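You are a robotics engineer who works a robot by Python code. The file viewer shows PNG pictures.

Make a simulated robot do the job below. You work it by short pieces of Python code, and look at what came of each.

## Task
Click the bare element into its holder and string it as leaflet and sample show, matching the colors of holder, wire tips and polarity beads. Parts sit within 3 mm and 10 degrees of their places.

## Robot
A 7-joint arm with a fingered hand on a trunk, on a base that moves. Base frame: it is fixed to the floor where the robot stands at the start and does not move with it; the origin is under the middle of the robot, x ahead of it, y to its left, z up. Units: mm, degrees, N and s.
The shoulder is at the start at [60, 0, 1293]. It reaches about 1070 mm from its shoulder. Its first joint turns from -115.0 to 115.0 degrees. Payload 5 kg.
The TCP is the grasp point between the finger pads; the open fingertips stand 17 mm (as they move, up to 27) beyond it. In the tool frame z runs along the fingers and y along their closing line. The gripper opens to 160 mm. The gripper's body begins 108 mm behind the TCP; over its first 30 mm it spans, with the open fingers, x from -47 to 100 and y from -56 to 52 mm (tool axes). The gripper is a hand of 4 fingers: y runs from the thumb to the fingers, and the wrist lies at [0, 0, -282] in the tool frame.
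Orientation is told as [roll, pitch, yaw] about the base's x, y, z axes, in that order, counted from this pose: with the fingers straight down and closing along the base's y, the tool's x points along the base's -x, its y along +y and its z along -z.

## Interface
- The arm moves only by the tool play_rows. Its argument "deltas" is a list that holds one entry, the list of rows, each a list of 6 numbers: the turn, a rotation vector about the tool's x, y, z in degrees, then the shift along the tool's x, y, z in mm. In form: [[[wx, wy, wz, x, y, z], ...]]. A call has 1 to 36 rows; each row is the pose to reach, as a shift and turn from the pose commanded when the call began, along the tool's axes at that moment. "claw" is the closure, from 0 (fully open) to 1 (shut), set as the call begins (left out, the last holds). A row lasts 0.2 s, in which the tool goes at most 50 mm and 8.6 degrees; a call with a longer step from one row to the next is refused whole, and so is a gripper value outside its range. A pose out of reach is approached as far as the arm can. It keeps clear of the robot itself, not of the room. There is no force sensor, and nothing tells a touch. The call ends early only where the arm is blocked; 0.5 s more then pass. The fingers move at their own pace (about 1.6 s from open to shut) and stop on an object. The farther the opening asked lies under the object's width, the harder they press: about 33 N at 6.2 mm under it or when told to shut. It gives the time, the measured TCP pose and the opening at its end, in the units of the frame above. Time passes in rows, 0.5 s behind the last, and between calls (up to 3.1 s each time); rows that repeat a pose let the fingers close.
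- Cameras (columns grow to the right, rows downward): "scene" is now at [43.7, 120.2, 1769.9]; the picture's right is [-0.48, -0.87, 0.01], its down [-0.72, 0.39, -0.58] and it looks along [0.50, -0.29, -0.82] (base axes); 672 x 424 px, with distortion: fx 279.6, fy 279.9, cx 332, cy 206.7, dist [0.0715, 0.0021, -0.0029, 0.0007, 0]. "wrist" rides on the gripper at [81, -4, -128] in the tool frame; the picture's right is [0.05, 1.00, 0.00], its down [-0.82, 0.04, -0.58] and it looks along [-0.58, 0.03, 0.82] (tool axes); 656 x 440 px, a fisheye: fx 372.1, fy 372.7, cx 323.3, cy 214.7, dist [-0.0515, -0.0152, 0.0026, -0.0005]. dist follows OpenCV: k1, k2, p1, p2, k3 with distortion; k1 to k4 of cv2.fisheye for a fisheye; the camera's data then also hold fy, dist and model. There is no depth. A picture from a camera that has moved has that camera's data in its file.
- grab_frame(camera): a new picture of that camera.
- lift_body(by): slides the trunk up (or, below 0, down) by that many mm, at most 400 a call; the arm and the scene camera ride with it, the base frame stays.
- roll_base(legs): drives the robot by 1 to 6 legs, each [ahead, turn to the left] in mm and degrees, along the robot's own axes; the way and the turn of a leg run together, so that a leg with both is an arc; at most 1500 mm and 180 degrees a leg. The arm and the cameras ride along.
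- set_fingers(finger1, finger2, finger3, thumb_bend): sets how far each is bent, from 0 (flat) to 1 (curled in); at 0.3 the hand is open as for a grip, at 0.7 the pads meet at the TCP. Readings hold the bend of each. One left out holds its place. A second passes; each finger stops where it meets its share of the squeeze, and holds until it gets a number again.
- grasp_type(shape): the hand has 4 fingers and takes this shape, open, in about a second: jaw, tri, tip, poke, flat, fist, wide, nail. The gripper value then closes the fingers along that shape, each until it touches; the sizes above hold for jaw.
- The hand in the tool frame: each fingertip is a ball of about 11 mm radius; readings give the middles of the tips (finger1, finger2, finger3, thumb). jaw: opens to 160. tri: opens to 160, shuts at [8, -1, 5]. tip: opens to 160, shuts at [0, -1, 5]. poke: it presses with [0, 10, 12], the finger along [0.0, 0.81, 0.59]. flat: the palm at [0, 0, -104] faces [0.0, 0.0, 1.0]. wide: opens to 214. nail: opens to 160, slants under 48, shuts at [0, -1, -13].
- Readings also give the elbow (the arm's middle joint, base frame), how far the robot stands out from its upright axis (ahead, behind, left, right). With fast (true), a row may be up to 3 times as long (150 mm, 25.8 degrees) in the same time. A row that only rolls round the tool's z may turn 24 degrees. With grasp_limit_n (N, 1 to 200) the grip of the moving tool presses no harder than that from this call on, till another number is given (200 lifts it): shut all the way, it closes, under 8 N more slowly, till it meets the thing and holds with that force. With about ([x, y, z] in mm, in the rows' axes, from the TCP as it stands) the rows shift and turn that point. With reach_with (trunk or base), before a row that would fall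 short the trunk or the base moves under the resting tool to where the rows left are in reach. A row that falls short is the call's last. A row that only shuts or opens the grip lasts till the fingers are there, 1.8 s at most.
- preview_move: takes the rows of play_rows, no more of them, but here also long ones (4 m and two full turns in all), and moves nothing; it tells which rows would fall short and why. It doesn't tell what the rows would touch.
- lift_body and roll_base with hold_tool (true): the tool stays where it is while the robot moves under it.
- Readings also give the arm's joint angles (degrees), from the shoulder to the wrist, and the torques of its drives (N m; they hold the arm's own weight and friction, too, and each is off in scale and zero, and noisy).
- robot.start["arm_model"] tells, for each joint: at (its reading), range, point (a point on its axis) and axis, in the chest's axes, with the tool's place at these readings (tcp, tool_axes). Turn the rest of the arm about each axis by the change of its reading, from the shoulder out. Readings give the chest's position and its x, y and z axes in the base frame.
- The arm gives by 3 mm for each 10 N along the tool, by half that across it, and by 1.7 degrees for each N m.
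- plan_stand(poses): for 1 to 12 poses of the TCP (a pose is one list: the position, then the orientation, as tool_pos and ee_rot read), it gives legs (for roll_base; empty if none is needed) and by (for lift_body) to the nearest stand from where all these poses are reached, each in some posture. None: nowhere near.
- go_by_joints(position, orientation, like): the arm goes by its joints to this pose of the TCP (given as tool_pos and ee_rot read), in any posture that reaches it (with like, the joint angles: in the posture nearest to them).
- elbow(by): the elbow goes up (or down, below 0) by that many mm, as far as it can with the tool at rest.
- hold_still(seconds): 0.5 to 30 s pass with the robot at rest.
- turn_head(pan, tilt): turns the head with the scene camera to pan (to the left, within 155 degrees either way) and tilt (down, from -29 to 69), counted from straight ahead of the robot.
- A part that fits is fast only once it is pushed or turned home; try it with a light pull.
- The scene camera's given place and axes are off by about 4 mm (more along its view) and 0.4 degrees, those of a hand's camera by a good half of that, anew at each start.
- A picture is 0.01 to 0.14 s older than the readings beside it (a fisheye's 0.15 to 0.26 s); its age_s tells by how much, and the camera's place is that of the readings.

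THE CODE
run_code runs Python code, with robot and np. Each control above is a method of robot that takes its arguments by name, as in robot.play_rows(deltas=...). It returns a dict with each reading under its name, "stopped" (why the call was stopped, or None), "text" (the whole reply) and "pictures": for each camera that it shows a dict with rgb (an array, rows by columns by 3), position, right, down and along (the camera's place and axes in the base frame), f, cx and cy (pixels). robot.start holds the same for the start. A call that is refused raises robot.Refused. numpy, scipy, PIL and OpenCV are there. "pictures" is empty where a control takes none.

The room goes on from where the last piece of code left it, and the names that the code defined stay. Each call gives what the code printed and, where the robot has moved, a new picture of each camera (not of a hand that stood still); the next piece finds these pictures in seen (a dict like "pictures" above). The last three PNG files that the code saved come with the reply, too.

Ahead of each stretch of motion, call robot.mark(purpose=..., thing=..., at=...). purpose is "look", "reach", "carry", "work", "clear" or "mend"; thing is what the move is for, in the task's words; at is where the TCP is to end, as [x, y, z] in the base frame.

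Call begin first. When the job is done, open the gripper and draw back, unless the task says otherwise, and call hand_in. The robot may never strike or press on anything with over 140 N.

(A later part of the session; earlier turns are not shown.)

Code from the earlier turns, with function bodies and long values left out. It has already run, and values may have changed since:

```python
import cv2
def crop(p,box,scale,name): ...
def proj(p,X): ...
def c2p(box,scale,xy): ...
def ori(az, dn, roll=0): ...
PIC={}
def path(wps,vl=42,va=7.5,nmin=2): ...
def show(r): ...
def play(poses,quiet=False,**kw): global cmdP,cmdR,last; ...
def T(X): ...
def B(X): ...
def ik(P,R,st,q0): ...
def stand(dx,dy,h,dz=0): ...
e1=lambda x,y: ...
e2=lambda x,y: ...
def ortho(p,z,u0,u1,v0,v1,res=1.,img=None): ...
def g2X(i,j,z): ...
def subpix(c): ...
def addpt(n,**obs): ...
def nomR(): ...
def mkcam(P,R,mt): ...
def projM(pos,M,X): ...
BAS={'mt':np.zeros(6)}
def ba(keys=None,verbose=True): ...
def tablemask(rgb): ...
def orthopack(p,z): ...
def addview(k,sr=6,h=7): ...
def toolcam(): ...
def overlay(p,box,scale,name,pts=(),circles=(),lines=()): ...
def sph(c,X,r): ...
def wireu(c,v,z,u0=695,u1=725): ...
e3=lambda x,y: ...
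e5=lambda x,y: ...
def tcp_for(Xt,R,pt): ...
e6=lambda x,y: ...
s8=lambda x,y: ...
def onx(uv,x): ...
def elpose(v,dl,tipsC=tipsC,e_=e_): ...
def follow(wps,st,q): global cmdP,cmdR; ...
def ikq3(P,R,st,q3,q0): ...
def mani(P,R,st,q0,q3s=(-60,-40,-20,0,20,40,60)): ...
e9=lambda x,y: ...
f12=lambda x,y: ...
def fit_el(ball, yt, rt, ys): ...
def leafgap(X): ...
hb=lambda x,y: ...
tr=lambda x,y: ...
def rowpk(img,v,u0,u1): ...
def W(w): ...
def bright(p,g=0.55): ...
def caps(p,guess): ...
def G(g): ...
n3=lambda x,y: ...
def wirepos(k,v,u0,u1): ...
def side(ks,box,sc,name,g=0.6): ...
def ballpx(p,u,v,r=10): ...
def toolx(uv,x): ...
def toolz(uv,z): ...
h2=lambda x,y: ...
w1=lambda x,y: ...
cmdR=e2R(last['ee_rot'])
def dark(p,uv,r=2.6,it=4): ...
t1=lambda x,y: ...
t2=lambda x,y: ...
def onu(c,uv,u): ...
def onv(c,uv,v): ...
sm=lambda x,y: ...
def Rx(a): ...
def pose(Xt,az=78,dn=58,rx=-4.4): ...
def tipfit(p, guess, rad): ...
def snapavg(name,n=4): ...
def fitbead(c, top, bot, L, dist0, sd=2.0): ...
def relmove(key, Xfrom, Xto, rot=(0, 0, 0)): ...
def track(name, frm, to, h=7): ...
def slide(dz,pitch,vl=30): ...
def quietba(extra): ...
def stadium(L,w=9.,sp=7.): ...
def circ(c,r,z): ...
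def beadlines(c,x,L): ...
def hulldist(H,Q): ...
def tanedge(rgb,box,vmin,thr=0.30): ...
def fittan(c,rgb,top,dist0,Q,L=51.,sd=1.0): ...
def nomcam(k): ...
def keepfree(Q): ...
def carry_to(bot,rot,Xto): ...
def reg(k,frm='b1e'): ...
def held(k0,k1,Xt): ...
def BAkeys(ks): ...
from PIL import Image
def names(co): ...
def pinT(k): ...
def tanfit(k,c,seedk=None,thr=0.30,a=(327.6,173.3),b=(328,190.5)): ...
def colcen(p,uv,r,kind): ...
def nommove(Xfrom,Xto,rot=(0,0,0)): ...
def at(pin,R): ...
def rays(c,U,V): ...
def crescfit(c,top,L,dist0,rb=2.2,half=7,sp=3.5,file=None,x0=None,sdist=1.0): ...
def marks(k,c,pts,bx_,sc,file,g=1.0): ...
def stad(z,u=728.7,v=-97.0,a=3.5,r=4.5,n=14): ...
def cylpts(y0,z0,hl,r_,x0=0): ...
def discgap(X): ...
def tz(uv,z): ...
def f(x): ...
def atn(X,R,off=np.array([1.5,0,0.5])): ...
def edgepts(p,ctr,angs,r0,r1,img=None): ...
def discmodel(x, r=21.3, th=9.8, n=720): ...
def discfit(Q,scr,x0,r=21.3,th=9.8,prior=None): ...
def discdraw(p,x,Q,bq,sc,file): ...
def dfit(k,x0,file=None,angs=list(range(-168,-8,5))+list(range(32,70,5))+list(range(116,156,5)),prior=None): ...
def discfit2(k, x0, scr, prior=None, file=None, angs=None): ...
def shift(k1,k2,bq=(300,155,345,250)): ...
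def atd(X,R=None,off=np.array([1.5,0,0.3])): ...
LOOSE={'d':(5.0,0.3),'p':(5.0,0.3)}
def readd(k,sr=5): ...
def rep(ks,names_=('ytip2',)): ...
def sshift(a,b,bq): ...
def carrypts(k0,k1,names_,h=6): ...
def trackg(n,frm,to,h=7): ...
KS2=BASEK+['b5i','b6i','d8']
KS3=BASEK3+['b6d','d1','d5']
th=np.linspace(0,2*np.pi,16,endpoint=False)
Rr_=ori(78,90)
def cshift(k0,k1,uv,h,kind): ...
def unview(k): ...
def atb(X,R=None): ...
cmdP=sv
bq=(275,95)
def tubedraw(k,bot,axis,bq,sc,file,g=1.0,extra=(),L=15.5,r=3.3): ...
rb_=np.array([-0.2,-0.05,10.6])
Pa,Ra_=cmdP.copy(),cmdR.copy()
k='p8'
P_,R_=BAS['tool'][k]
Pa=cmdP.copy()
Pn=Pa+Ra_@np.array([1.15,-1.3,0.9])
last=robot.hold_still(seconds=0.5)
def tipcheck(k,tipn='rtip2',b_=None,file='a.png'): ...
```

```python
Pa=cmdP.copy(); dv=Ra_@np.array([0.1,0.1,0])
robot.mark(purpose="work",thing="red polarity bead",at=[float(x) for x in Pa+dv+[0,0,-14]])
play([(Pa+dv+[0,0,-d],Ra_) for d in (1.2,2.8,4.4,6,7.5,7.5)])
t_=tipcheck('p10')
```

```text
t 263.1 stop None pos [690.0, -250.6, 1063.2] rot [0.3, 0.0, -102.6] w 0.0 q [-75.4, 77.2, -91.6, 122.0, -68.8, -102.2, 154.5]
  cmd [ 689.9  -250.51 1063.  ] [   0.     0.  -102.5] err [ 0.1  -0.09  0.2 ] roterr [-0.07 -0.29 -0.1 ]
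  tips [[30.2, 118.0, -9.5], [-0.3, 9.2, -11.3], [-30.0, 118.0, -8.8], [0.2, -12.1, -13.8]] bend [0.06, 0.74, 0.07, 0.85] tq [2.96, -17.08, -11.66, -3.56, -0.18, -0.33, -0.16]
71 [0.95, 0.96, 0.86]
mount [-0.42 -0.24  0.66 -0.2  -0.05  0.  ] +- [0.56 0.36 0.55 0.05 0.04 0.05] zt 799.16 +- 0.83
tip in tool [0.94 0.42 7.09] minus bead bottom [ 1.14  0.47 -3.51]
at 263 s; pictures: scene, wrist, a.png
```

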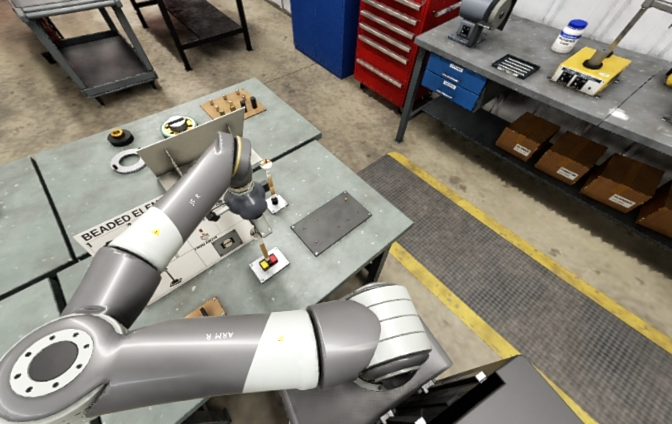

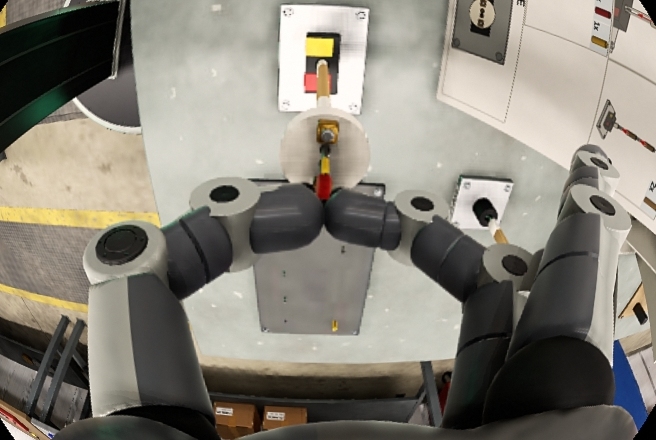

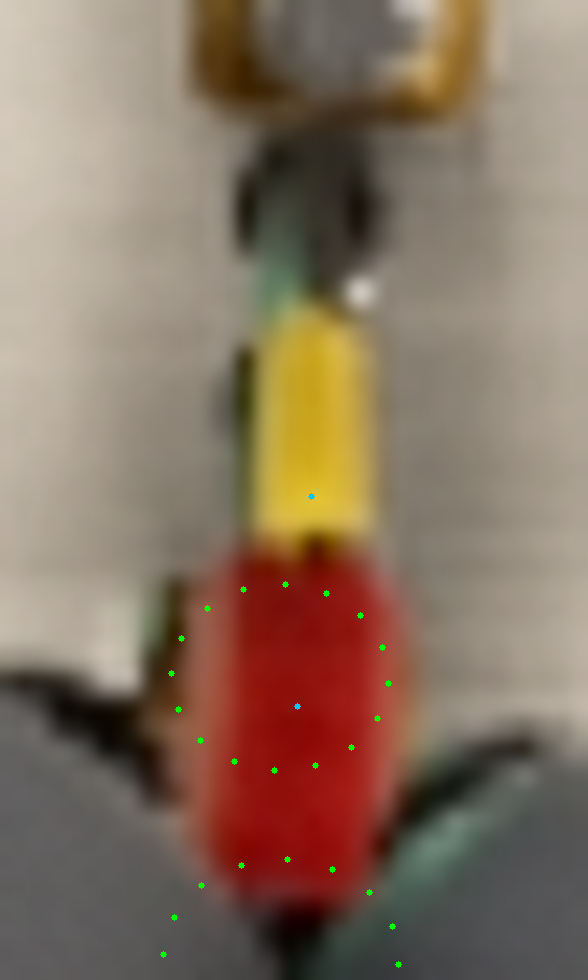

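```python
Pa=cmdP.copy(); dv=Ra_@np.array([1.1,0.45,0])
play([(Pa+dv*f_+[0,0,-d],Ra_) for d,f_ in ((0.8,0.8),(2.5,1),(4.5,1),(6.5,1),(8,1),(8,1))])
t_=tipcheck('p11')
```

```text
t 264.4 stop None pos [691.6, -251.0, 1055.4] rot [0.3, 0.1, -102.5] w 0.0 q [-75.3, 77.6, -90.7, 122.0, -68.3, -101.5, 154.2]
  cmd [ 690.58 -249.53 1055.  ] [   0.     0.  -102.5] err [ 1.02 -1.47  0.4 ] roterr [ 0.03 -0.31 -0.  ]
  tips [[30.2, 118.0, -9.5], [-0.3, 9.2, -11.3], [-30.0, 118.0, -8.8], [0.2, -12.1, -13.8]] bend [0.06, 0.74, 0.07, 0.85] tq [3.16, -16.57, -11.54, -3.1, 0.02, -0.36, -0.12]
70 [0.9, 0.98, 0.8]
mount [-0.4  -0.21  0.66 -0.2  -0.05  0.  ] +- [0.56 0.36 0.55 0.05 0.04 0.05] zt 799.22 +- 0.83
tip in tool [-0.76  0.01  0.34] minus bead bottom [ -0.56   0.06 -10.26]
at 264 s; pictures: scene, wrist, a.png
```

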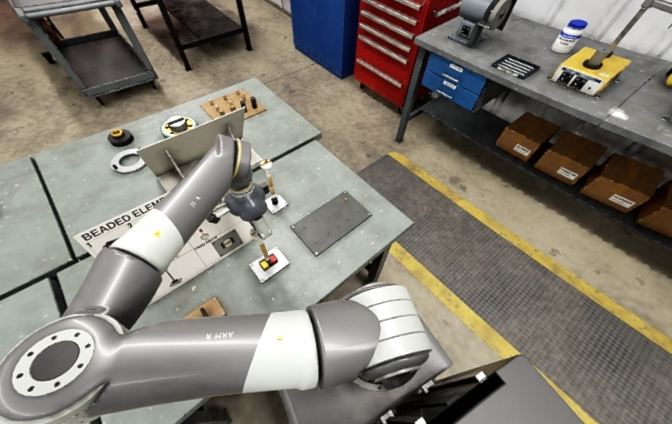

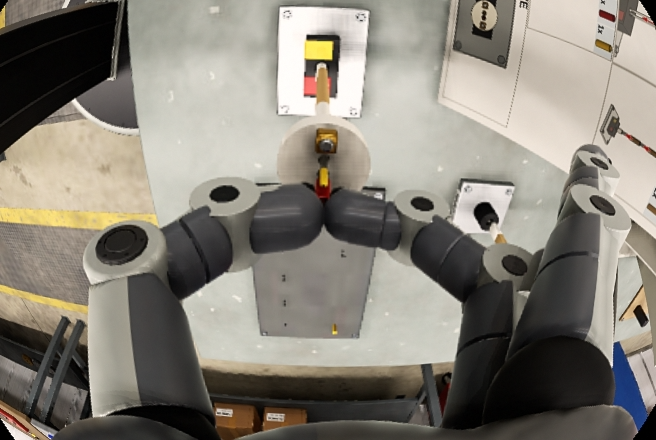

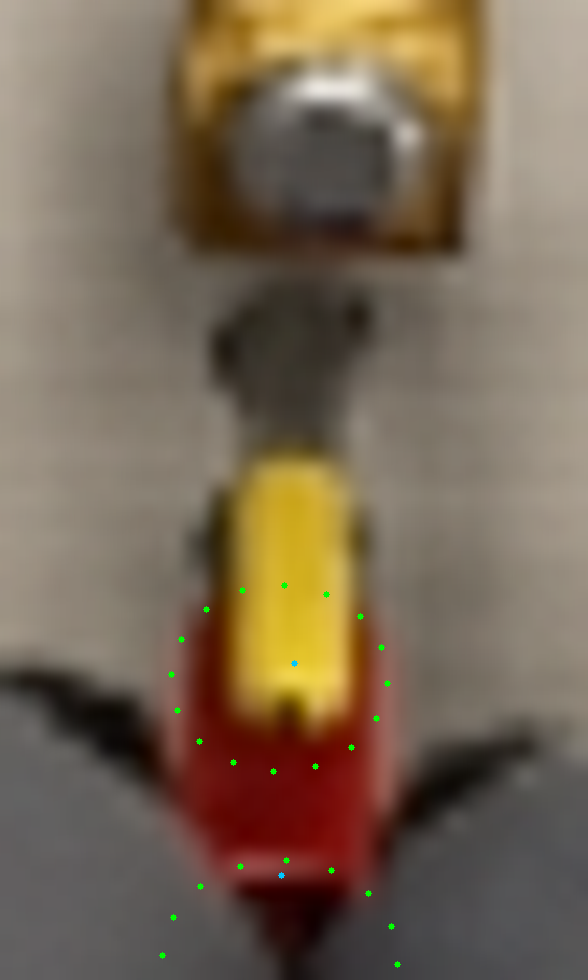

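```python
Pa=cmdP.copy(); Pw=Pa+B([0,-2,22])
robot.mark(purpose="clear",thing="red polarity bead",at=[float(x) for x in Pw])
play([(Pa,Ra_),(Pa,Ra_),(Pa+[0,0,4],Ra_),(Pa+B([0,-0.5,13]),Ra_),(Pw,Ra_)],claw=W(12))
p=snapavg('p12'); crop(p,(275,95,370,225),8,'a.png')
```

```text
t 266.4 stop None pos [691.0, -250.4, 1079.2] rot [0.4, 0.1, -102.6] w 12.1 q [-75.5, 75.5, -93.0, 121.7, -70.7, -102.6, 155.1]
  cmd [ 690.16 -251.49 1077.  ] [   0.     0.  -102.5] err [0.84 1.09 2.2 ] roterr [ 0.01 -0.41 -0.1 ]
  tips [[30.5, 124.7, -14.9], [-0.4, 16.4, -11.0], [-29.9, 125.2, -15.3], [-0.1, -18.9, -13.4]] bend [0.02, 0.72, 0.01, 0.58] tq [3.08, -16.83, -11.52, -2.78, -0.18, -0.53, -0.12]
at 266 s; pictures: scene, wrist, a.png
```

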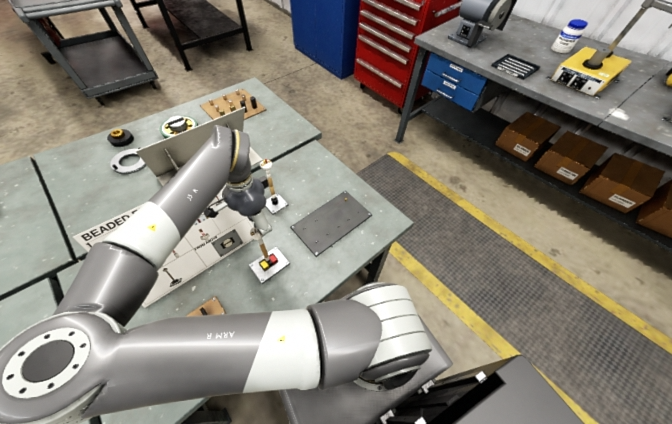

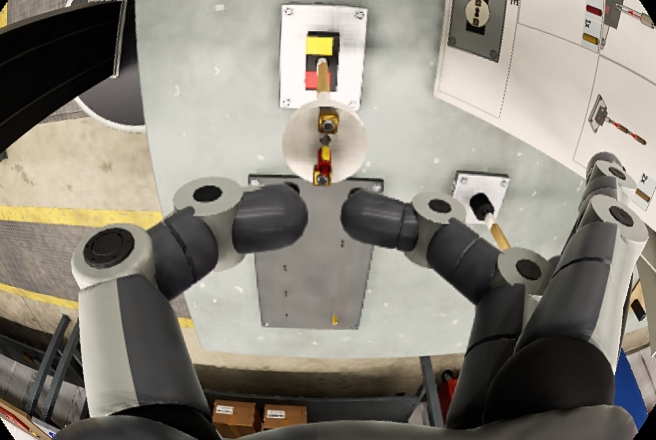

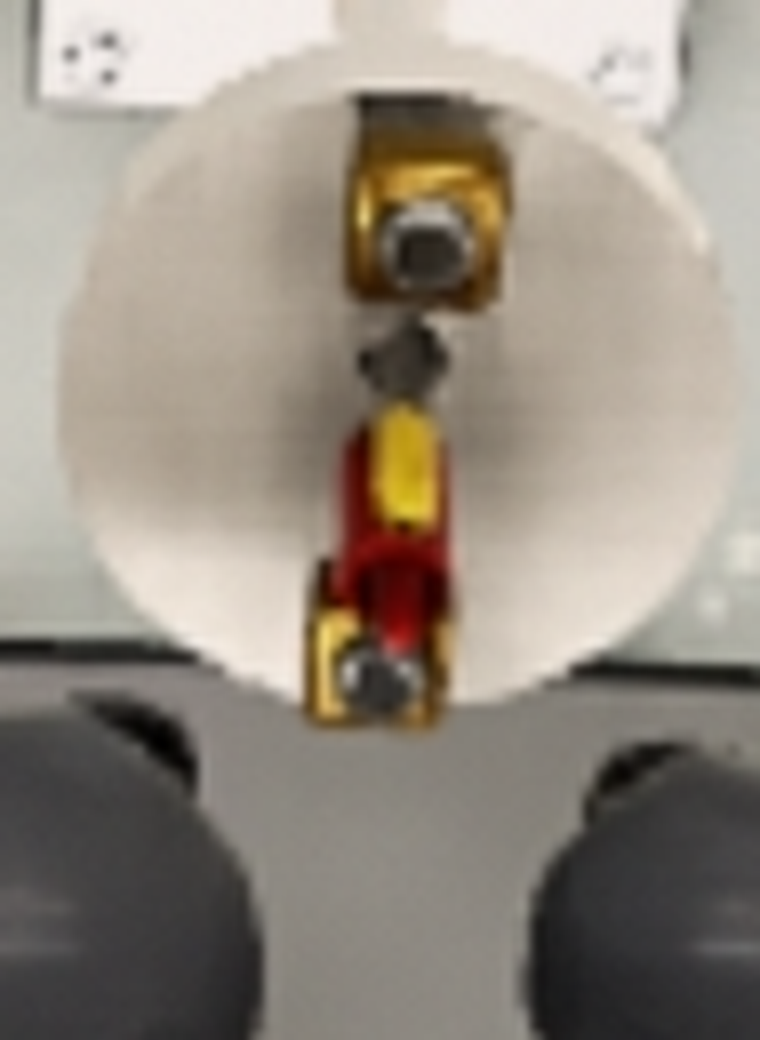

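```python
OD=B([2.1,0.5,0.4]); Y=np.array([766.08,-507.5])
Pq,_=atn([Y[0],Y[1],817.3],Rr_,OD)
robot.mark(purpose="reach",thing="yellow polarity bead",at=[float(x) for x in Pq])
ps=path([atn([733,-170,1064],Rr_,OD),atn([762,-455,902],Rr_,OD),atn([Y[0],Y[1]+1,853],Rr_,OD)],vl=40)[:-1]+[atn([Y[0],Y[1],z_],Rr_,OD) for z_ in (845,833,824,819,817.3)]
play(ps,quiet=True); last=robot.hold_still(seconds=0.5); show(last); print(last['chest position'])
k='p13'; p=snapavg(k); print(addview(k)); crop(p,(285,160,360,220),12,'a.png'); crop(p,(90,0,480,280),3,'b.png')
```

```text
t 271.5 stop None pos [643.0, -655.8, 817.3] rot [0.1, -0.1, -101.9] w 12.1 q [-16.4, 101.0, -77.0, 83.5, -52.5, -90.2, 125.3]
  cmd [ 642.02 -655.51  816.9 ] [   0.    0. -102.] err [ 0.98 -0.29  0.4 ] roterr [-0.12 -0.08  0.1 ]
  tips [[30.5, 124.7, -14.9], [-0.4, 16.4, -11.0], [-29.9, 125.2, -15.3], [-0.1, -18.9, -13.4]] bend [0.01, 0.72, 0.01, 0.58] tq [3.61, -23.78, -12.17, 1.24, -0.14, -0.53, 0.03]
[201.0, -167.9, 1294.0]
12
at 271 s; pictures: scene, wrist, a.png, b.png
```

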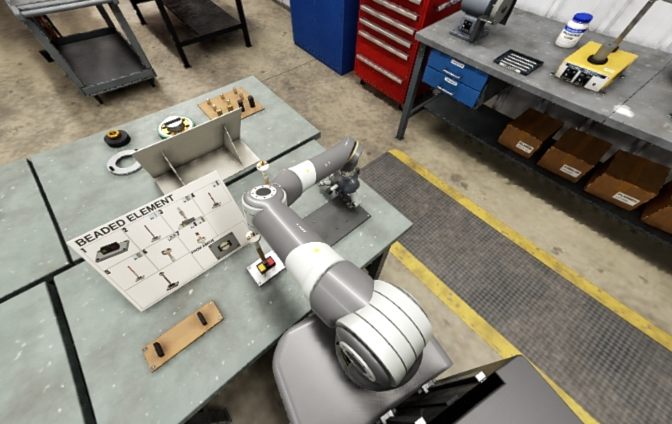

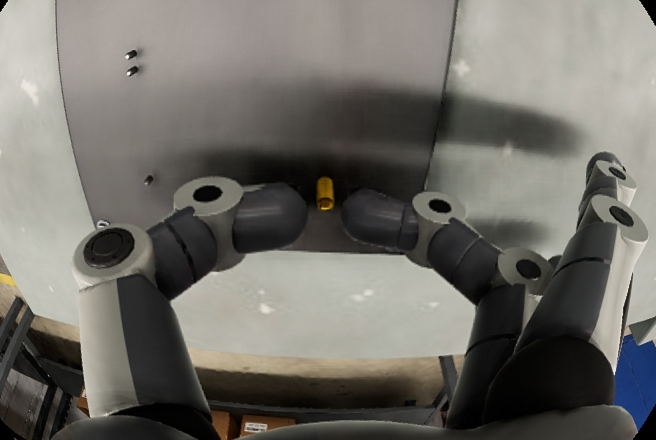

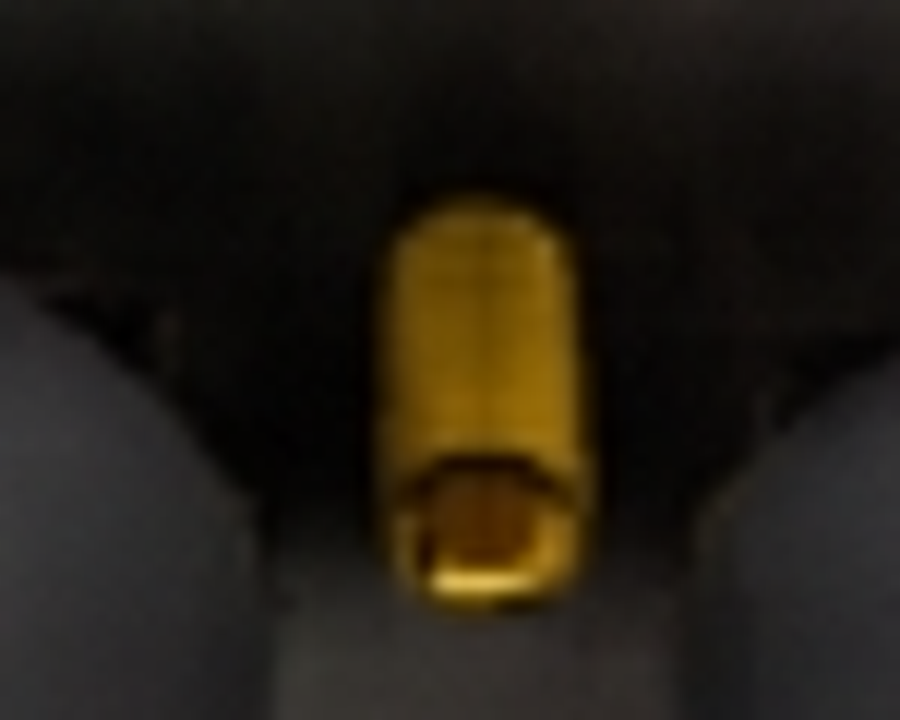

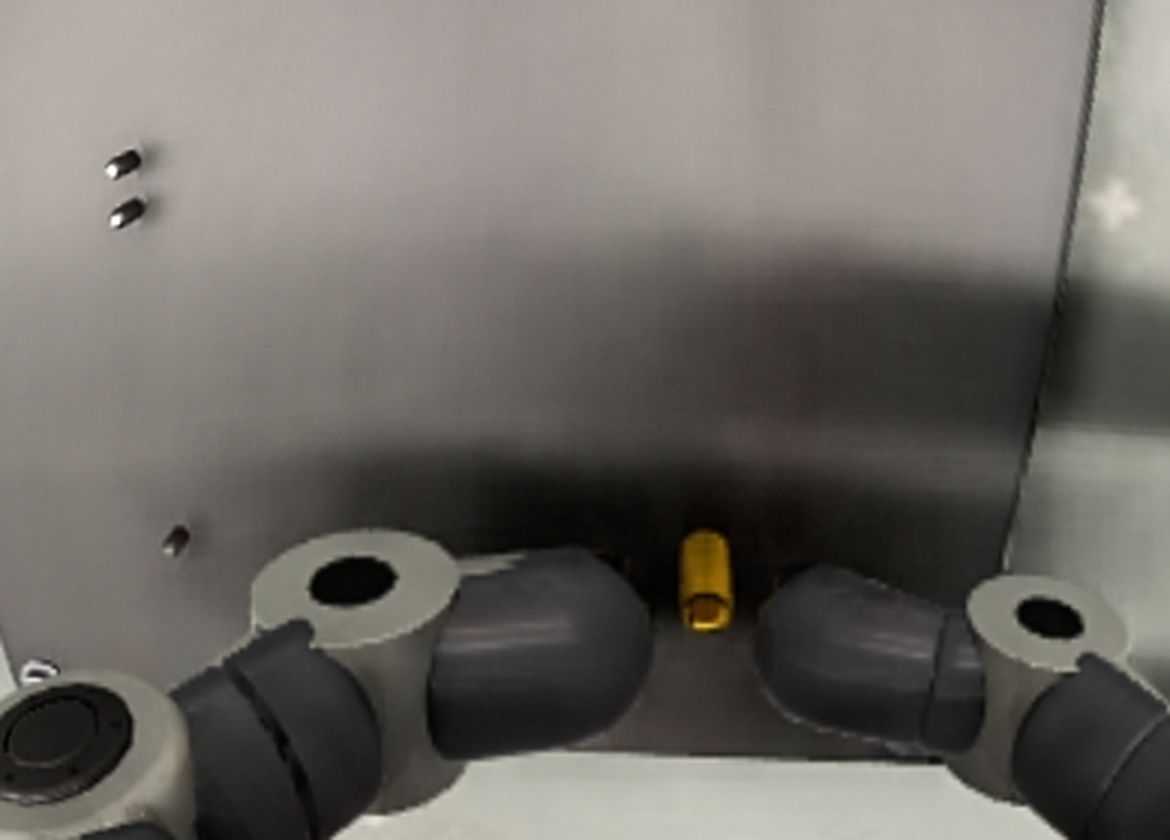

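```python
k='p13'; addpt('yel',p13=c2p((285,160),12,(484,520)))
def brightpt(p,uv,r=2.5):
    q=dict(rgb=255-p['rgb']); return dark(q,uv,r=r)
addpt('pinA',p13=brightpt(PIC[k],c2p((90,0),3,(115,171))),p3=brightpt(PIC['p3'],(333.5,49)),p1=brightpt(PIC['p1'],(329,42.5)))
addpt('pinB',p13=brightpt(PIC[k],c2p((90,0),3,(118,220))),p3=brightpt(PIC['p3'],(332,67.5)),p1=brightpt(PIC['p1'],(328,60)))
LOOSE['p']=(2.0,0.2); ba(KS3+['p1','p3',k],verbose=False); rep(['p1','p3',k],('yel','pinA','pinB')); print([T(BAS['X'][n]) for n in ('pinA','pinB','yel','red')])
P_,R_=BAS['tool'][k]; yt=R_.T@(BAS['X']['yel']-P_); print('yellow top in tool',yt)
P_,R_=BAS['tool']['p3']; print('red was',R_.T@(BAS['X']['red']-P_))
tubedraw(k,yt+[0,0,15.5],(0,0,1),(303,165,345,220),16,'a.png',g=0.8)
```

```text
mount [-0.18 -0.25  0.66 -0.22 -0.07  0.02] +- [0.53 0.34 0.5  0.05 0.04 0.05] zt 798.83 +- 0.77
p1 [ 2.22 -0.37  0.15] [-0.07  0.13 -0.07] [('yel', array([ 0. , -0.2])), ('pinA', array([-0.1,  0.2])), ('pinB', array([-0.2,  0.3]))]
p3 [1.7  0.99 0.23] [-0.07  0.18 -0.07] [('yel', array([ 0.1, -0.3])), ('pinA', array([0.1, 0.1])), ('pinB', array([0.2, 0. ]))]
p13 [0.85 0.53 0.41] [-0.02 -0.21  0.09] [('yel', array([0.1, 0.8])), ('pinA', array([-0.1, -0.4])), ('pinB', array([-0. , -0.3]))]
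[array([ 686.26, -447.99,  813.34]), array([ 686.28, -454.97,  813.44]), array([ 766.  , -507.38,  822.3 ]), array([ 685.93, -506.92,  822.16])]
yellow top in tool [-0.21  0.88 -4.98]
red was [-0.62  0.22 -5.43]
at 271 s; pictures: a.png
```

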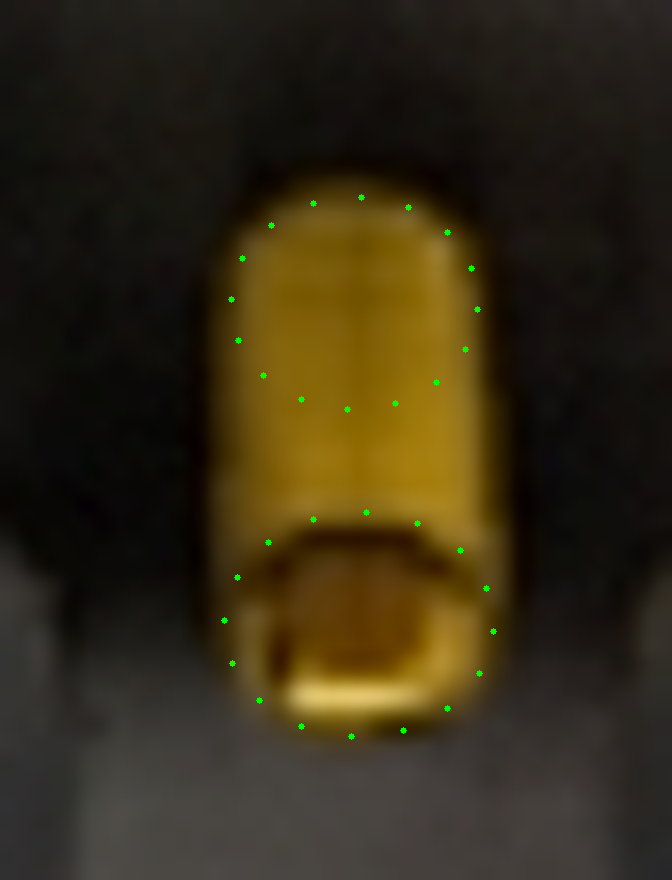

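```python
Pg,Rg=cmdP.copy(),cmdR.copy()
play([(Pg,Rg)],claw=1.0,grasp_limit_n=2.5)
p=snapavg('p14'); tubedraw('p14',rb_,(0,0,1),(303,165,345,220),16,'a.png',g=0.7)
robot.mark(purpose="carry",thing="yellow polarity bead",at=[float(x) for x in B([729,-93.5,1073])])
play([(Pg+[0,0,d],Rg) for d in (1.5,3.5,4,4)])
p=snapavg('p15'); tubedraw('p15',rb_,(0,0,1),(303,165,345,220),16,'b.png',g=0.7)
```

```text
t 272.6 stop None pos [643.0, -655.8, 817.5] rot [0.1, -0.1, -101.9] w 1.5 q [-16.4, 100.9, -77.0, 83.5, -52.5, -90.2, 125.3]
  cmd [ 642.02 -655.51  816.9 ] [   0.    0. -102.] err [ 0.98 -0.29  0.6 ] roterr [-0.12 -0.08  0.1 ]
  tips [[30.2, 119.7, -10.8], [-0.7, 9.2, -12.2], [-30.1, 121.5, -10.9], [0.0, -13.4, -13.6]] bend [0.06, 0.75, 0.05, 0.86] tq [2.98, -23.06, -11.56, 0.76, 0.02, -0.43, -0.2]
t 273.7 stop None pos [643.7, -655.7, 821.5] rot [0.1, -0.1, -101.9] w 0.1 q [-16.5, 100.5, -77.1, 83.7, -52.8, -90.4, 125.4]
  cmd [ 642.02 -655.51  820.9 ] [   0.    0. -102.] err [ 1.68 -0.19  0.6 ] roterr [-0.12 -0.08  0.1 ]
  tips [[30.4, 113.0, -5.8], [-0.4, 8.9, -10.6], [-30.9, 113.1, -5.7], [-0.1, -12.7, -14.1]] bend [0.12, 0.75, 0.12, 0.86] tq [3.02, -24.19, -11.18, 0.89, -0.16, -0.56, 0.0]
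at 274 s; pictures: scene, wrist, a.png, b.png
```

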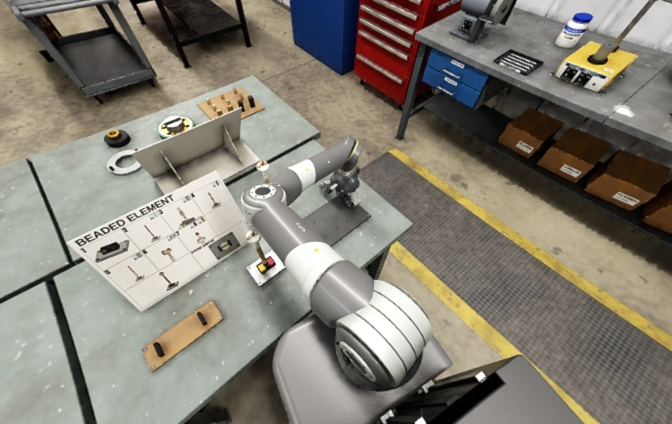

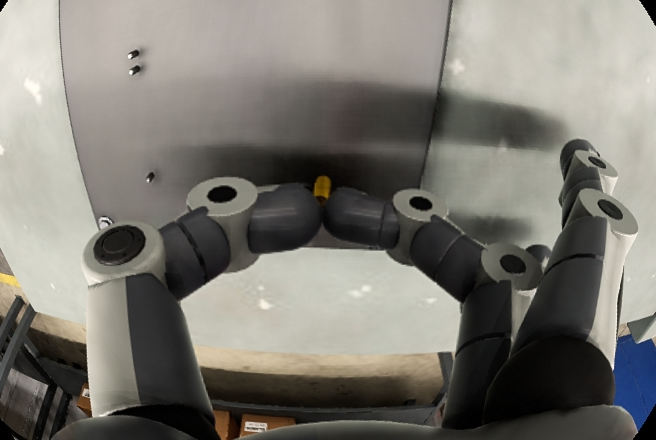

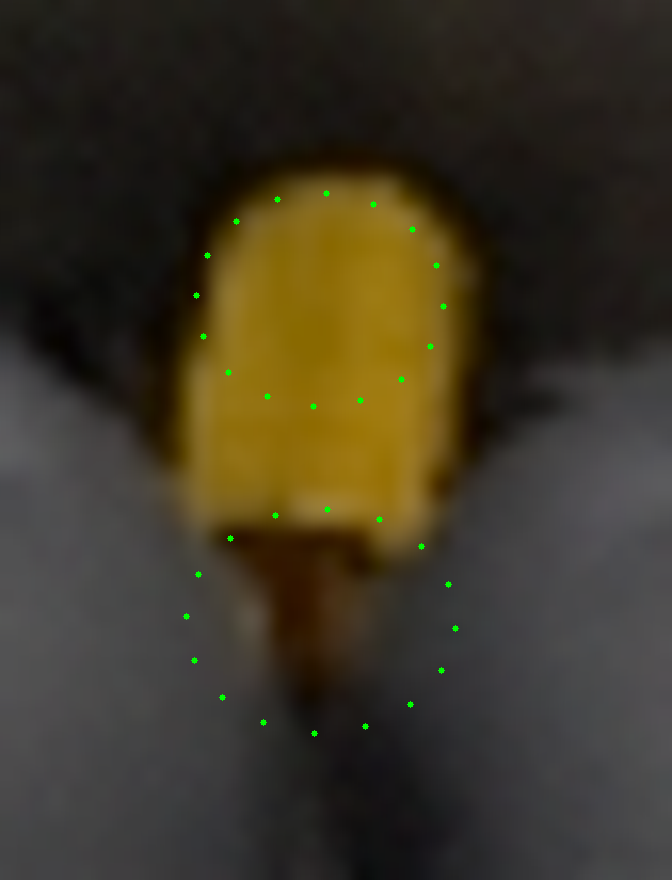

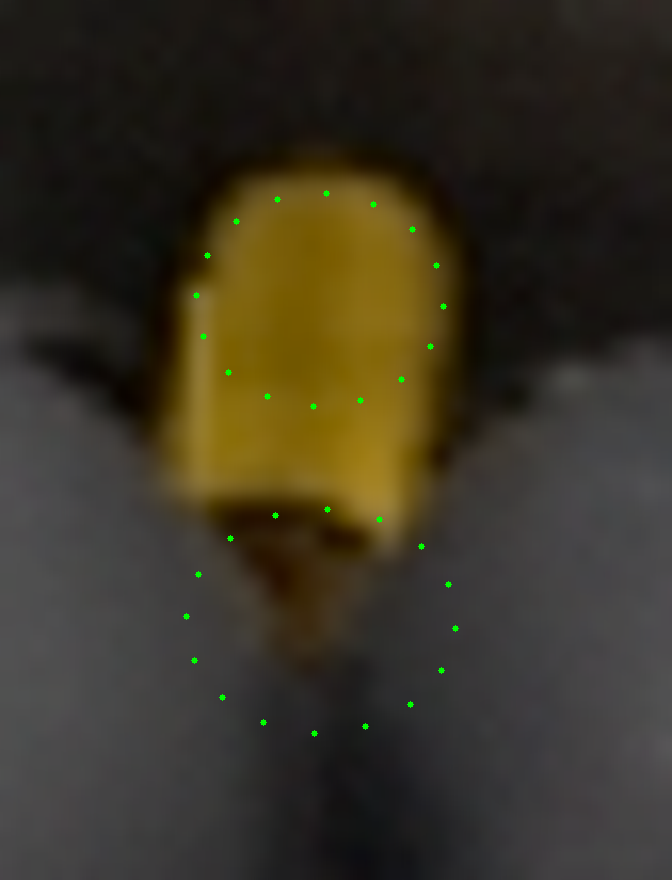

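```python
last=robot.hold_still(seconds=1.2); show(last)
p=snapavg('p16'); tubedraw('p16',rb_,(0,0,1),(303,165,345,220),16,'a.png',g=0.7)
print(cshift('p14','p15',(323,182),8,'y'),cshift('p15','p16',(323,182),8,'y'),shift('p15','p16',(313,190,332,205)))
```

```text
t 274.9 stop None pos [643.7, -655.7, 821.5] rot [0.1, -0.1, -101.9] w 0.1 q [-16.5, 100.5, -77.1, 83.7, -52.8, -90.4, 125.4]
  cmd [ 642.02 -655.51  820.9 ] [   0.    0. -102.] err [ 1.68 -0.19  0.6 ] roterr [-0.12 -0.08  0.1 ]
  tips [[30.4, 113.0, -5.8], [-0.4, 8.9, -10.6], [-30.9, 113.1, -5.7], [-0.1, -12.7, -14.1]] bend [0.12, 0.75, 0.12, 0.86] tq [3.09, -24.3, -12.3, 1.77, 0.04, -0.48, -0.08]
(array([-0.98, -0.54]), np.float32(0.9874744)) (array([ 0.24, -0.39]), np.float32(0.9686377)) (array([-0.56,  1.2 ]), np.float32(0.8869104))
at 275 s; pictures: scene, wrist, a.png
```

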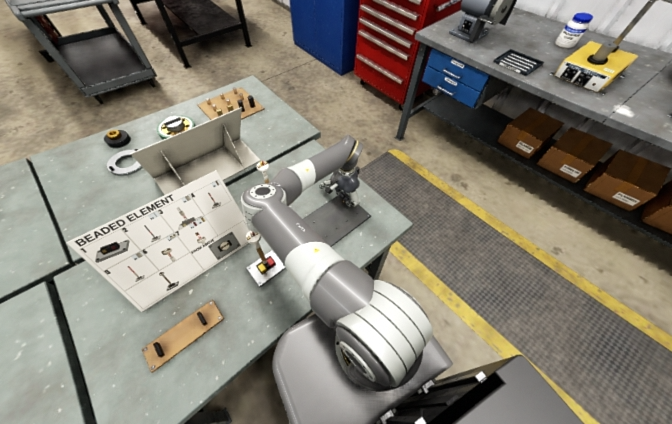

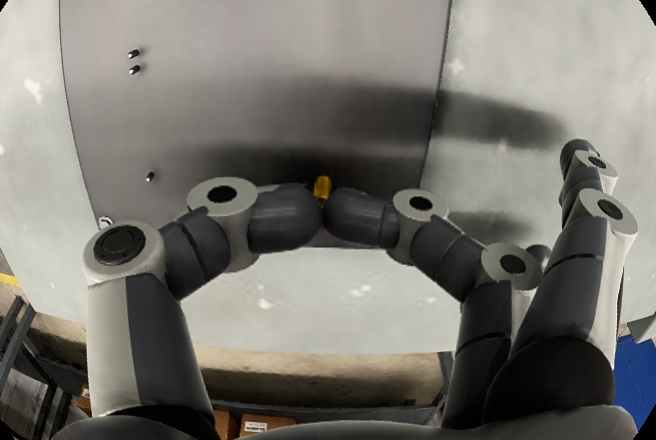

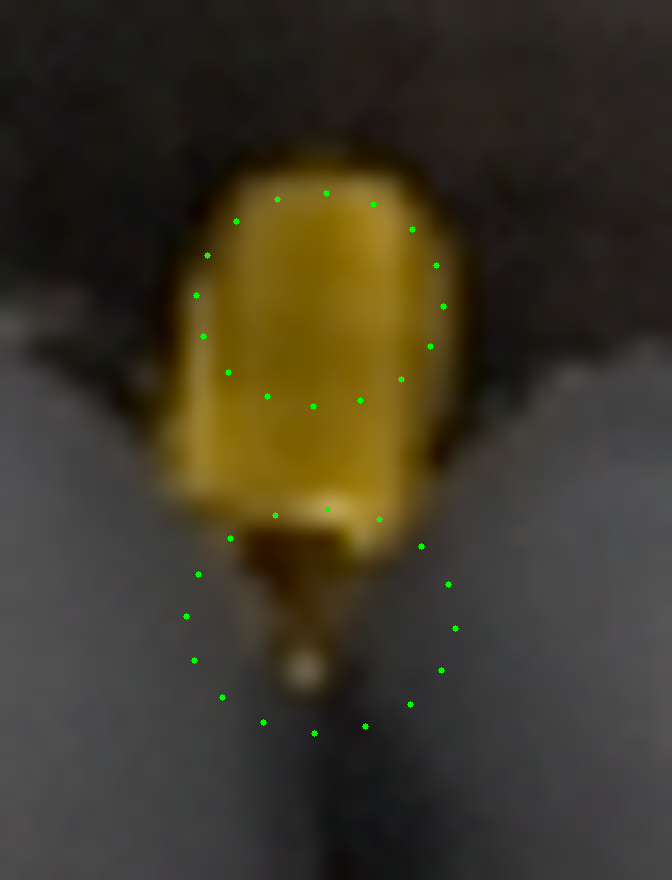

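```python
yb_=np.array([-0.1,-0.15,10.7]); rb_old=rb_; rb_=yb_; OT=B([1.4,1.9,0.9]); Rt=ori(77.5,90)@Rx(2.3)
Pc,_=atb([729.05,-93.4,1068.5]); Pa=cmdP.copy()
robot.mark(purpose="carry",thing="yellow polarity bead",at=[float(x) for x in Pc])
pre=[(Pa+[0,0,d],Rg) for d in (4,11,22)]
sv=cmdP; cmdP=pre[-1][0]
ps=path([atb([755,-400,960],Rr_@Rx(1)),atb([733,-175,1075]),atb([729.05,-93.4,1068.5])],vl=38); cmdP=sv
ps=pre+ps[1:]
print(np.array([T(P_+R_@rb_) for P_,R_ in ps[-6:]]).round(0))
play(ps,quiet=True)
last=robot.hold_still(seconds=2.0); print(last['time_s'],np.array(last['tool_pos'])-cmdP,last['chest position'])
LOOSE['p']=(3.0,0.25)
t_=tipcheck('p17','ytip2')
```

```text
[[ 737. -239. 1062.]
 [ 734. -205. 1072.]
 [ 731. -170. 1074.]
 [ 729. -134. 1073.]
 [ 728. -108. 1070.]
 [ 728.  -95. 1068.]]
281.6 [1.38 3.03 0.91] [197.6, -145.4, 1294.0]
Traceback (most recent call last):
  File "code177", line 12, in <module>
    t_=tipcheck('p17','ytip2')
  File "code169", line 6, in tipcheck
    p=snapavg(k); print(addview(k),[track(n,'d8',k) for n in ['yelFL','yelFR','tsFL']])
                                    ~~~~~^^^^^^^^^^
  File "code70", line 4, in track
    X=BAS['X'][name]; cf=BAS['cam'][frm]; ct=PIC[to] if to not in BAS['cam'] else BAS['cam'][to]; t=T(X); res=0.5
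                         ~~~~~~~~~~^^^^^
KeyError: 'd8'
at 282 s; pictures: scene, wrist
```

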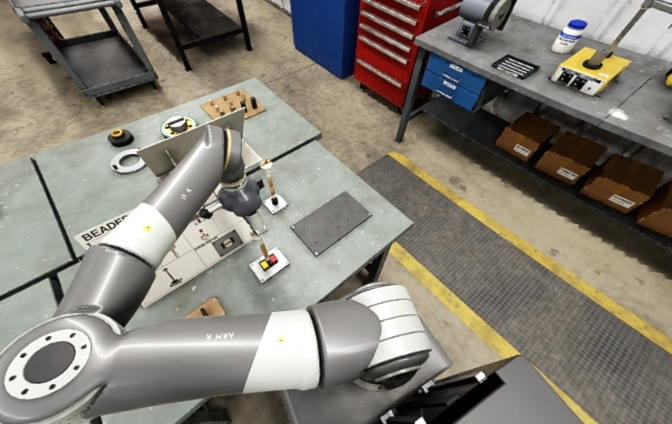

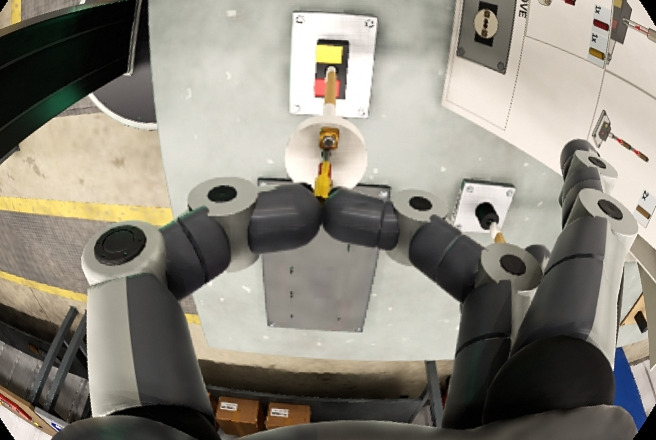

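```python
ba(KS2+['d13','p7'],verbose=False); unview('p17')
def tipcheck(k,tipn='ytip2',b_=None,file='a.png'):
    b_=rb_ if b_ is None else b_
    p=snapavg(k); print(addview(k),[track(n,'d8',k) for n in ['yelFL','yelFR','tsFL']])
    ba(KS2+['d13','p7',k],verbose=False); P_,R_=BAS['tool'][k]; t_=R_.T@(BAS['X'][tipn]-P_); print('tip minus bead bottom (u,v,z)',T(BAS['X'][tipn]-P_-R_@b_))
    tubedraw(k,b_,(0,0.05,1),(303,135,345,205),14,file,g=1.0,extra=[R_.T@(BAS['X'][n]-P_) for n in ('rtip2','ytip2')]); return T(BAS['X'][tipn]-P_-R_@b_)
t_=tipcheck('p17')
```

```text
mount [-0.41 -0.23  0.7  -0.2  -0.05  0.  ] +- [0.57 0.37 0.55 0.06 0.04 0.05] zt 799.16 +- 0.84
76 [0.87, 0.96, 0.88]
mount [-0.38 -0.25  0.68 -0.2  -0.05  0.  ] +- [0.56 0.36 0.55 0.05 0.04 0.05] zt 799.22 +- 0.83
tip minus bead bottom (u,v,z) [  0.46  -1.74 -12.34]
at 282 s; pictures: a.png
```

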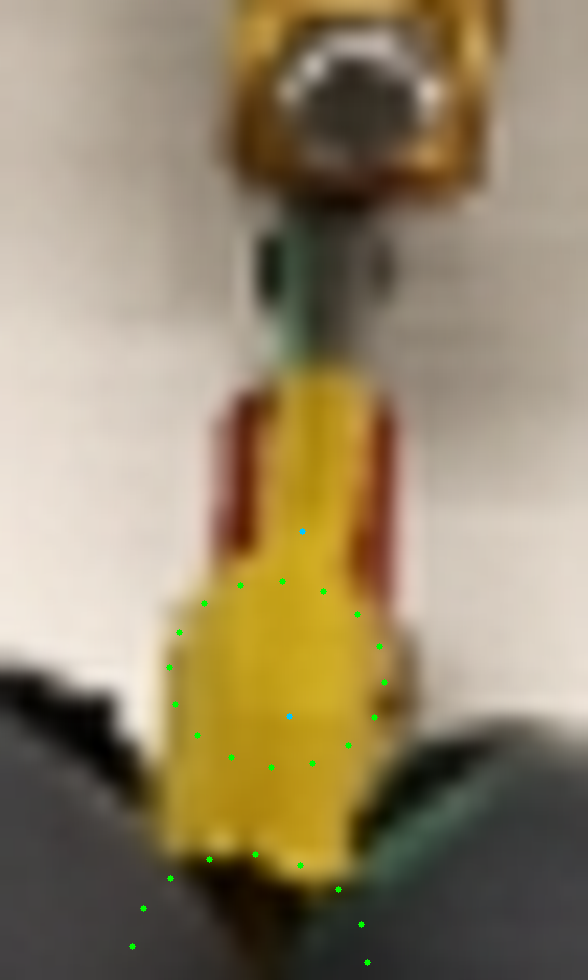

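```python
rb_=np.array([0.15,-0.15,10.8]); Pa,Ra_=cmdP.copy(),cmdR.copy(); Pn=Pa+B([-0.1,-1.1,-8.2])
play([(Pa+(Pn-Pa)*s_,Ra_) for s_ in (0.2,0.55,0.87,1)],quiet=True)
last=robot.hold_still(seconds=0.5); show(last)
t_=tipcheck('p18')
```

```text
t 283.9 stop None pos [693.8, -244.9, 1070.7] rot [-2.2, -0.1, -102.2] w 0.1 q [-74.9, 76.7, -91.7, 119.5, -70.5, -104.4, 157.4]
  cmd [ 692.2  -245.59 1070.09] [  -2.3    0.  -102.5] err [1.6  0.69 0.61] roterr [-0.12 -0.08  0.3 ]
  tips [[30.4, 113.0, -5.8], [-0.7, 9.2, -11.1], [-30.1, 111.7, -6.5], [-0.1, -12.7, -14.1]] bend [0.12, 0.75, 0.13, 0.85] tq [2.14, -17.39, -12.84, -3.6, -0.09, -0.66, -0.06]
70 [0.95, 0.97, 0.81]
mount [-0.39 -0.25  0.71 -0.2  -0.06  0.  ] +- [0.56 0.36 0.55 0.05 0.04 0.05] zt 799.21 +- 0.83
tip minus bead bottom (u,v,z) [-0.43  1.4  -3.56]
at 284 s; pictures: scene, wrist, a.png
```

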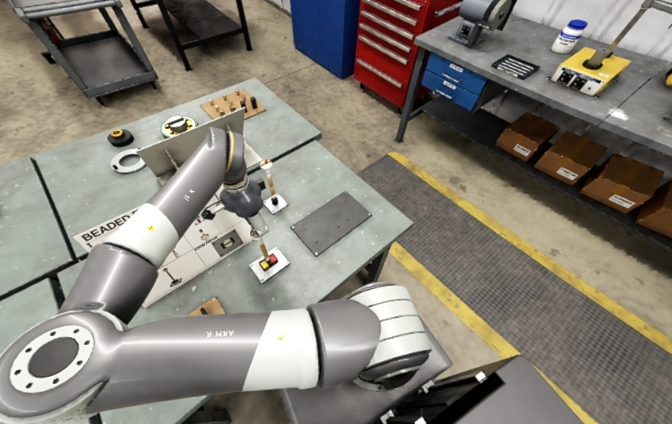

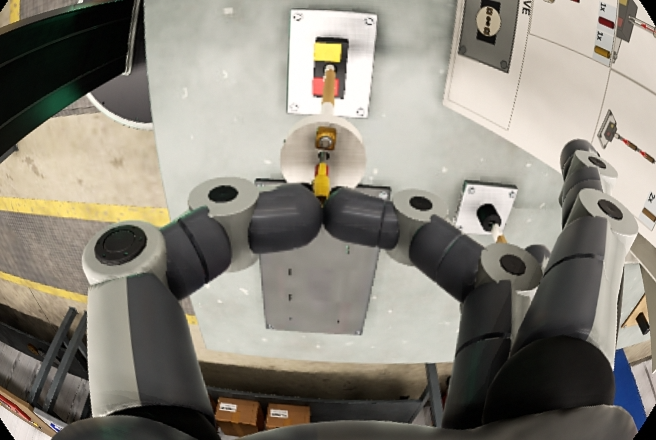

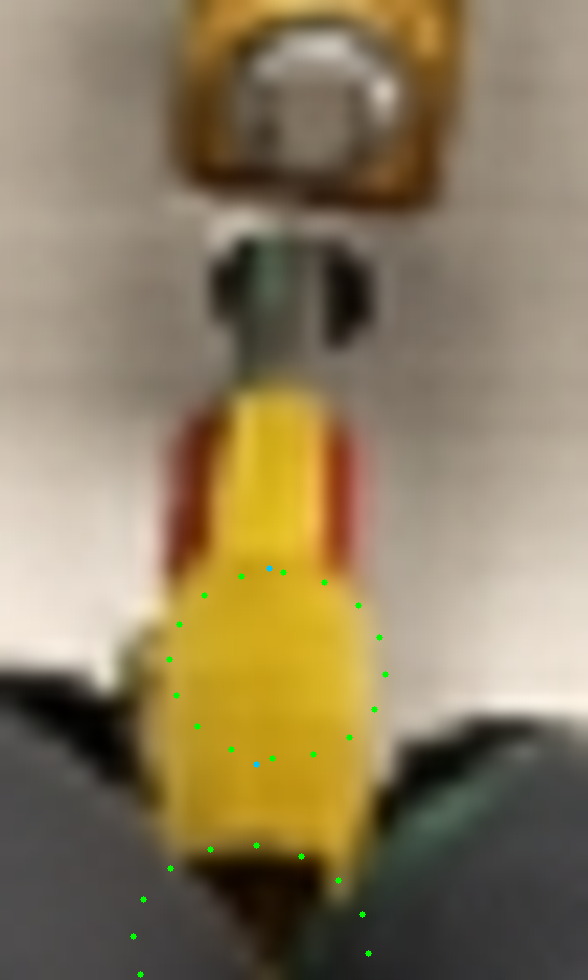

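```python
Pa=cmdP.copy(); Pn=Pa+B([-0.4,1.45,-0.3])
play([(Pa+(Pn-Pa)*0.6,Ra_),(Pn,Ra_)],quiet=True)
last=robot.hold_still(seconds=0.5); show(last)
t_=tipcheck('p19')
```

```text
t 284.8 stop None pos [693.1, -244.0, 1070.4] rot [-2.2, -0.1, -102.2] w 0.1 q [-75.1, 76.7, -91.7, 119.6, -70.5, -104.3, 157.4]
  cmd [ 692.11 -244.09 1069.79] [  -2.3    0.  -102.5] err [0.99 0.09 0.61] roterr [-0.12 -0.08  0.3 ]
  tips [[30.4, 113.0, -5.8], [-0.7, 9.2, -11.1], [-30.1, 111.7, -6.5], [-0.1, -12.7, -14.1]] bend [0.12, 0.75, 0.13, 0.85] tq [2.58, -17.56, -11.13, -3.74, -0.14, -0.49, -0.13]
74 [0.92, 0.95, 0.81]
mount [-0.38 -0.19  0.69 -0.19 -0.06  0.  ] +- [0.56 0.36 0.55 0.05 0.04 0.05] zt 799.18 +- 0.83
tip minus bead bottom (u,v,z) [-0.16  0.99 -2.93]
at 285 s; pictures: scene, wrist, a.png
```

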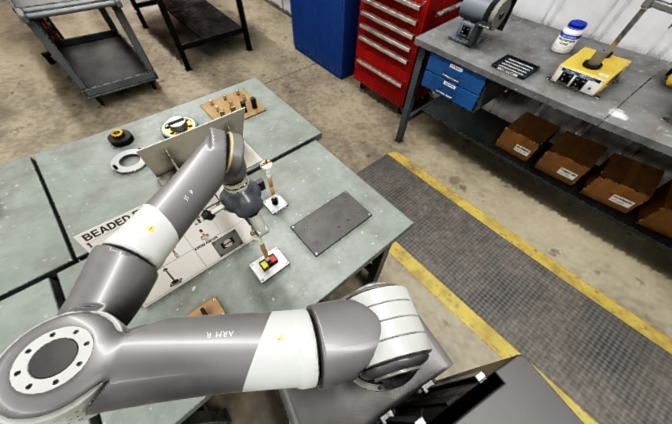

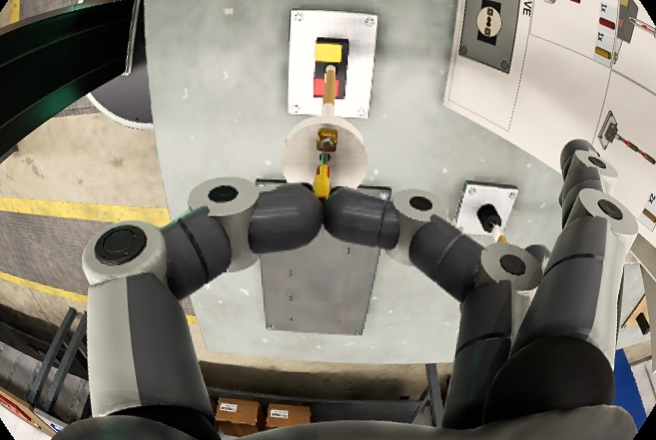

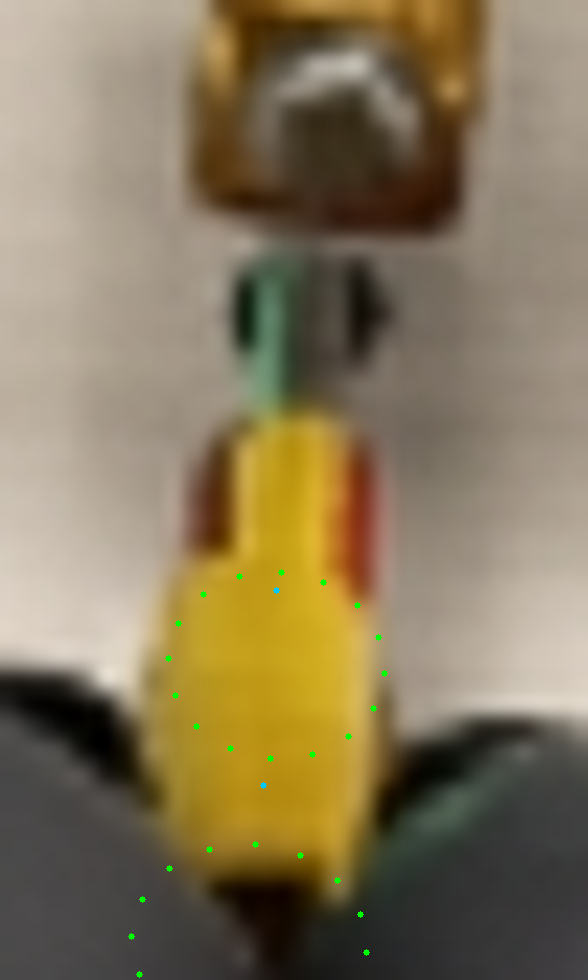

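```python
Pa=cmdP.copy(); dv=B([0.25,0.95,0])
robot.mark(purpose="work",thing="yellow polarity bead",at=[float(x) for x in Pa+dv+[0,0,-14]])
play([(Pa+dv+[0,0,-d],Ra_) for d in (0.2,1.3,2.7,4.2,5.6,6.8,6.8)])
t_=tipcheck('p20')
```

```text
t 286.3 stop None pos [693.3, -243.3, 1065.0] rot [-2.2, -0.1, -102.2] w 0.1 q [-75.2, 77.1, -91.0, 119.7, -70.1, -103.7, 157.3]
  cmd [ 692.55 -243.21 1062.99] [  -2.3    0.  -102.5] err [ 0.75 -0.09  2.01] roterr [-0.12 -0.08  0.3 ]
  tips [[30.4, 113.0, -5.8], [-0.7, 9.2, -11.1], [-30.1, 111.7, -6.5], [-0.1, -12.7, -14.1]] bend [0.12, 0.75, 0.13, 0.85] tq [2.59, -17.43, -11.61, -3.4, -0.22, -0.43, -0.07]
70 [0.91, 0.93, 0.76]
mount [-0.42 -0.19  0.65 -0.19 -0.05  0.  ] +- [0.56 0.36 0.55 0.05 0.04 0.05] zt 799.15 +- 0.83
tip minus bead bottom (u,v,z) [ 0.17 -1.04  2.98]
at 286 s; pictures: scene, wrist, a.png
```

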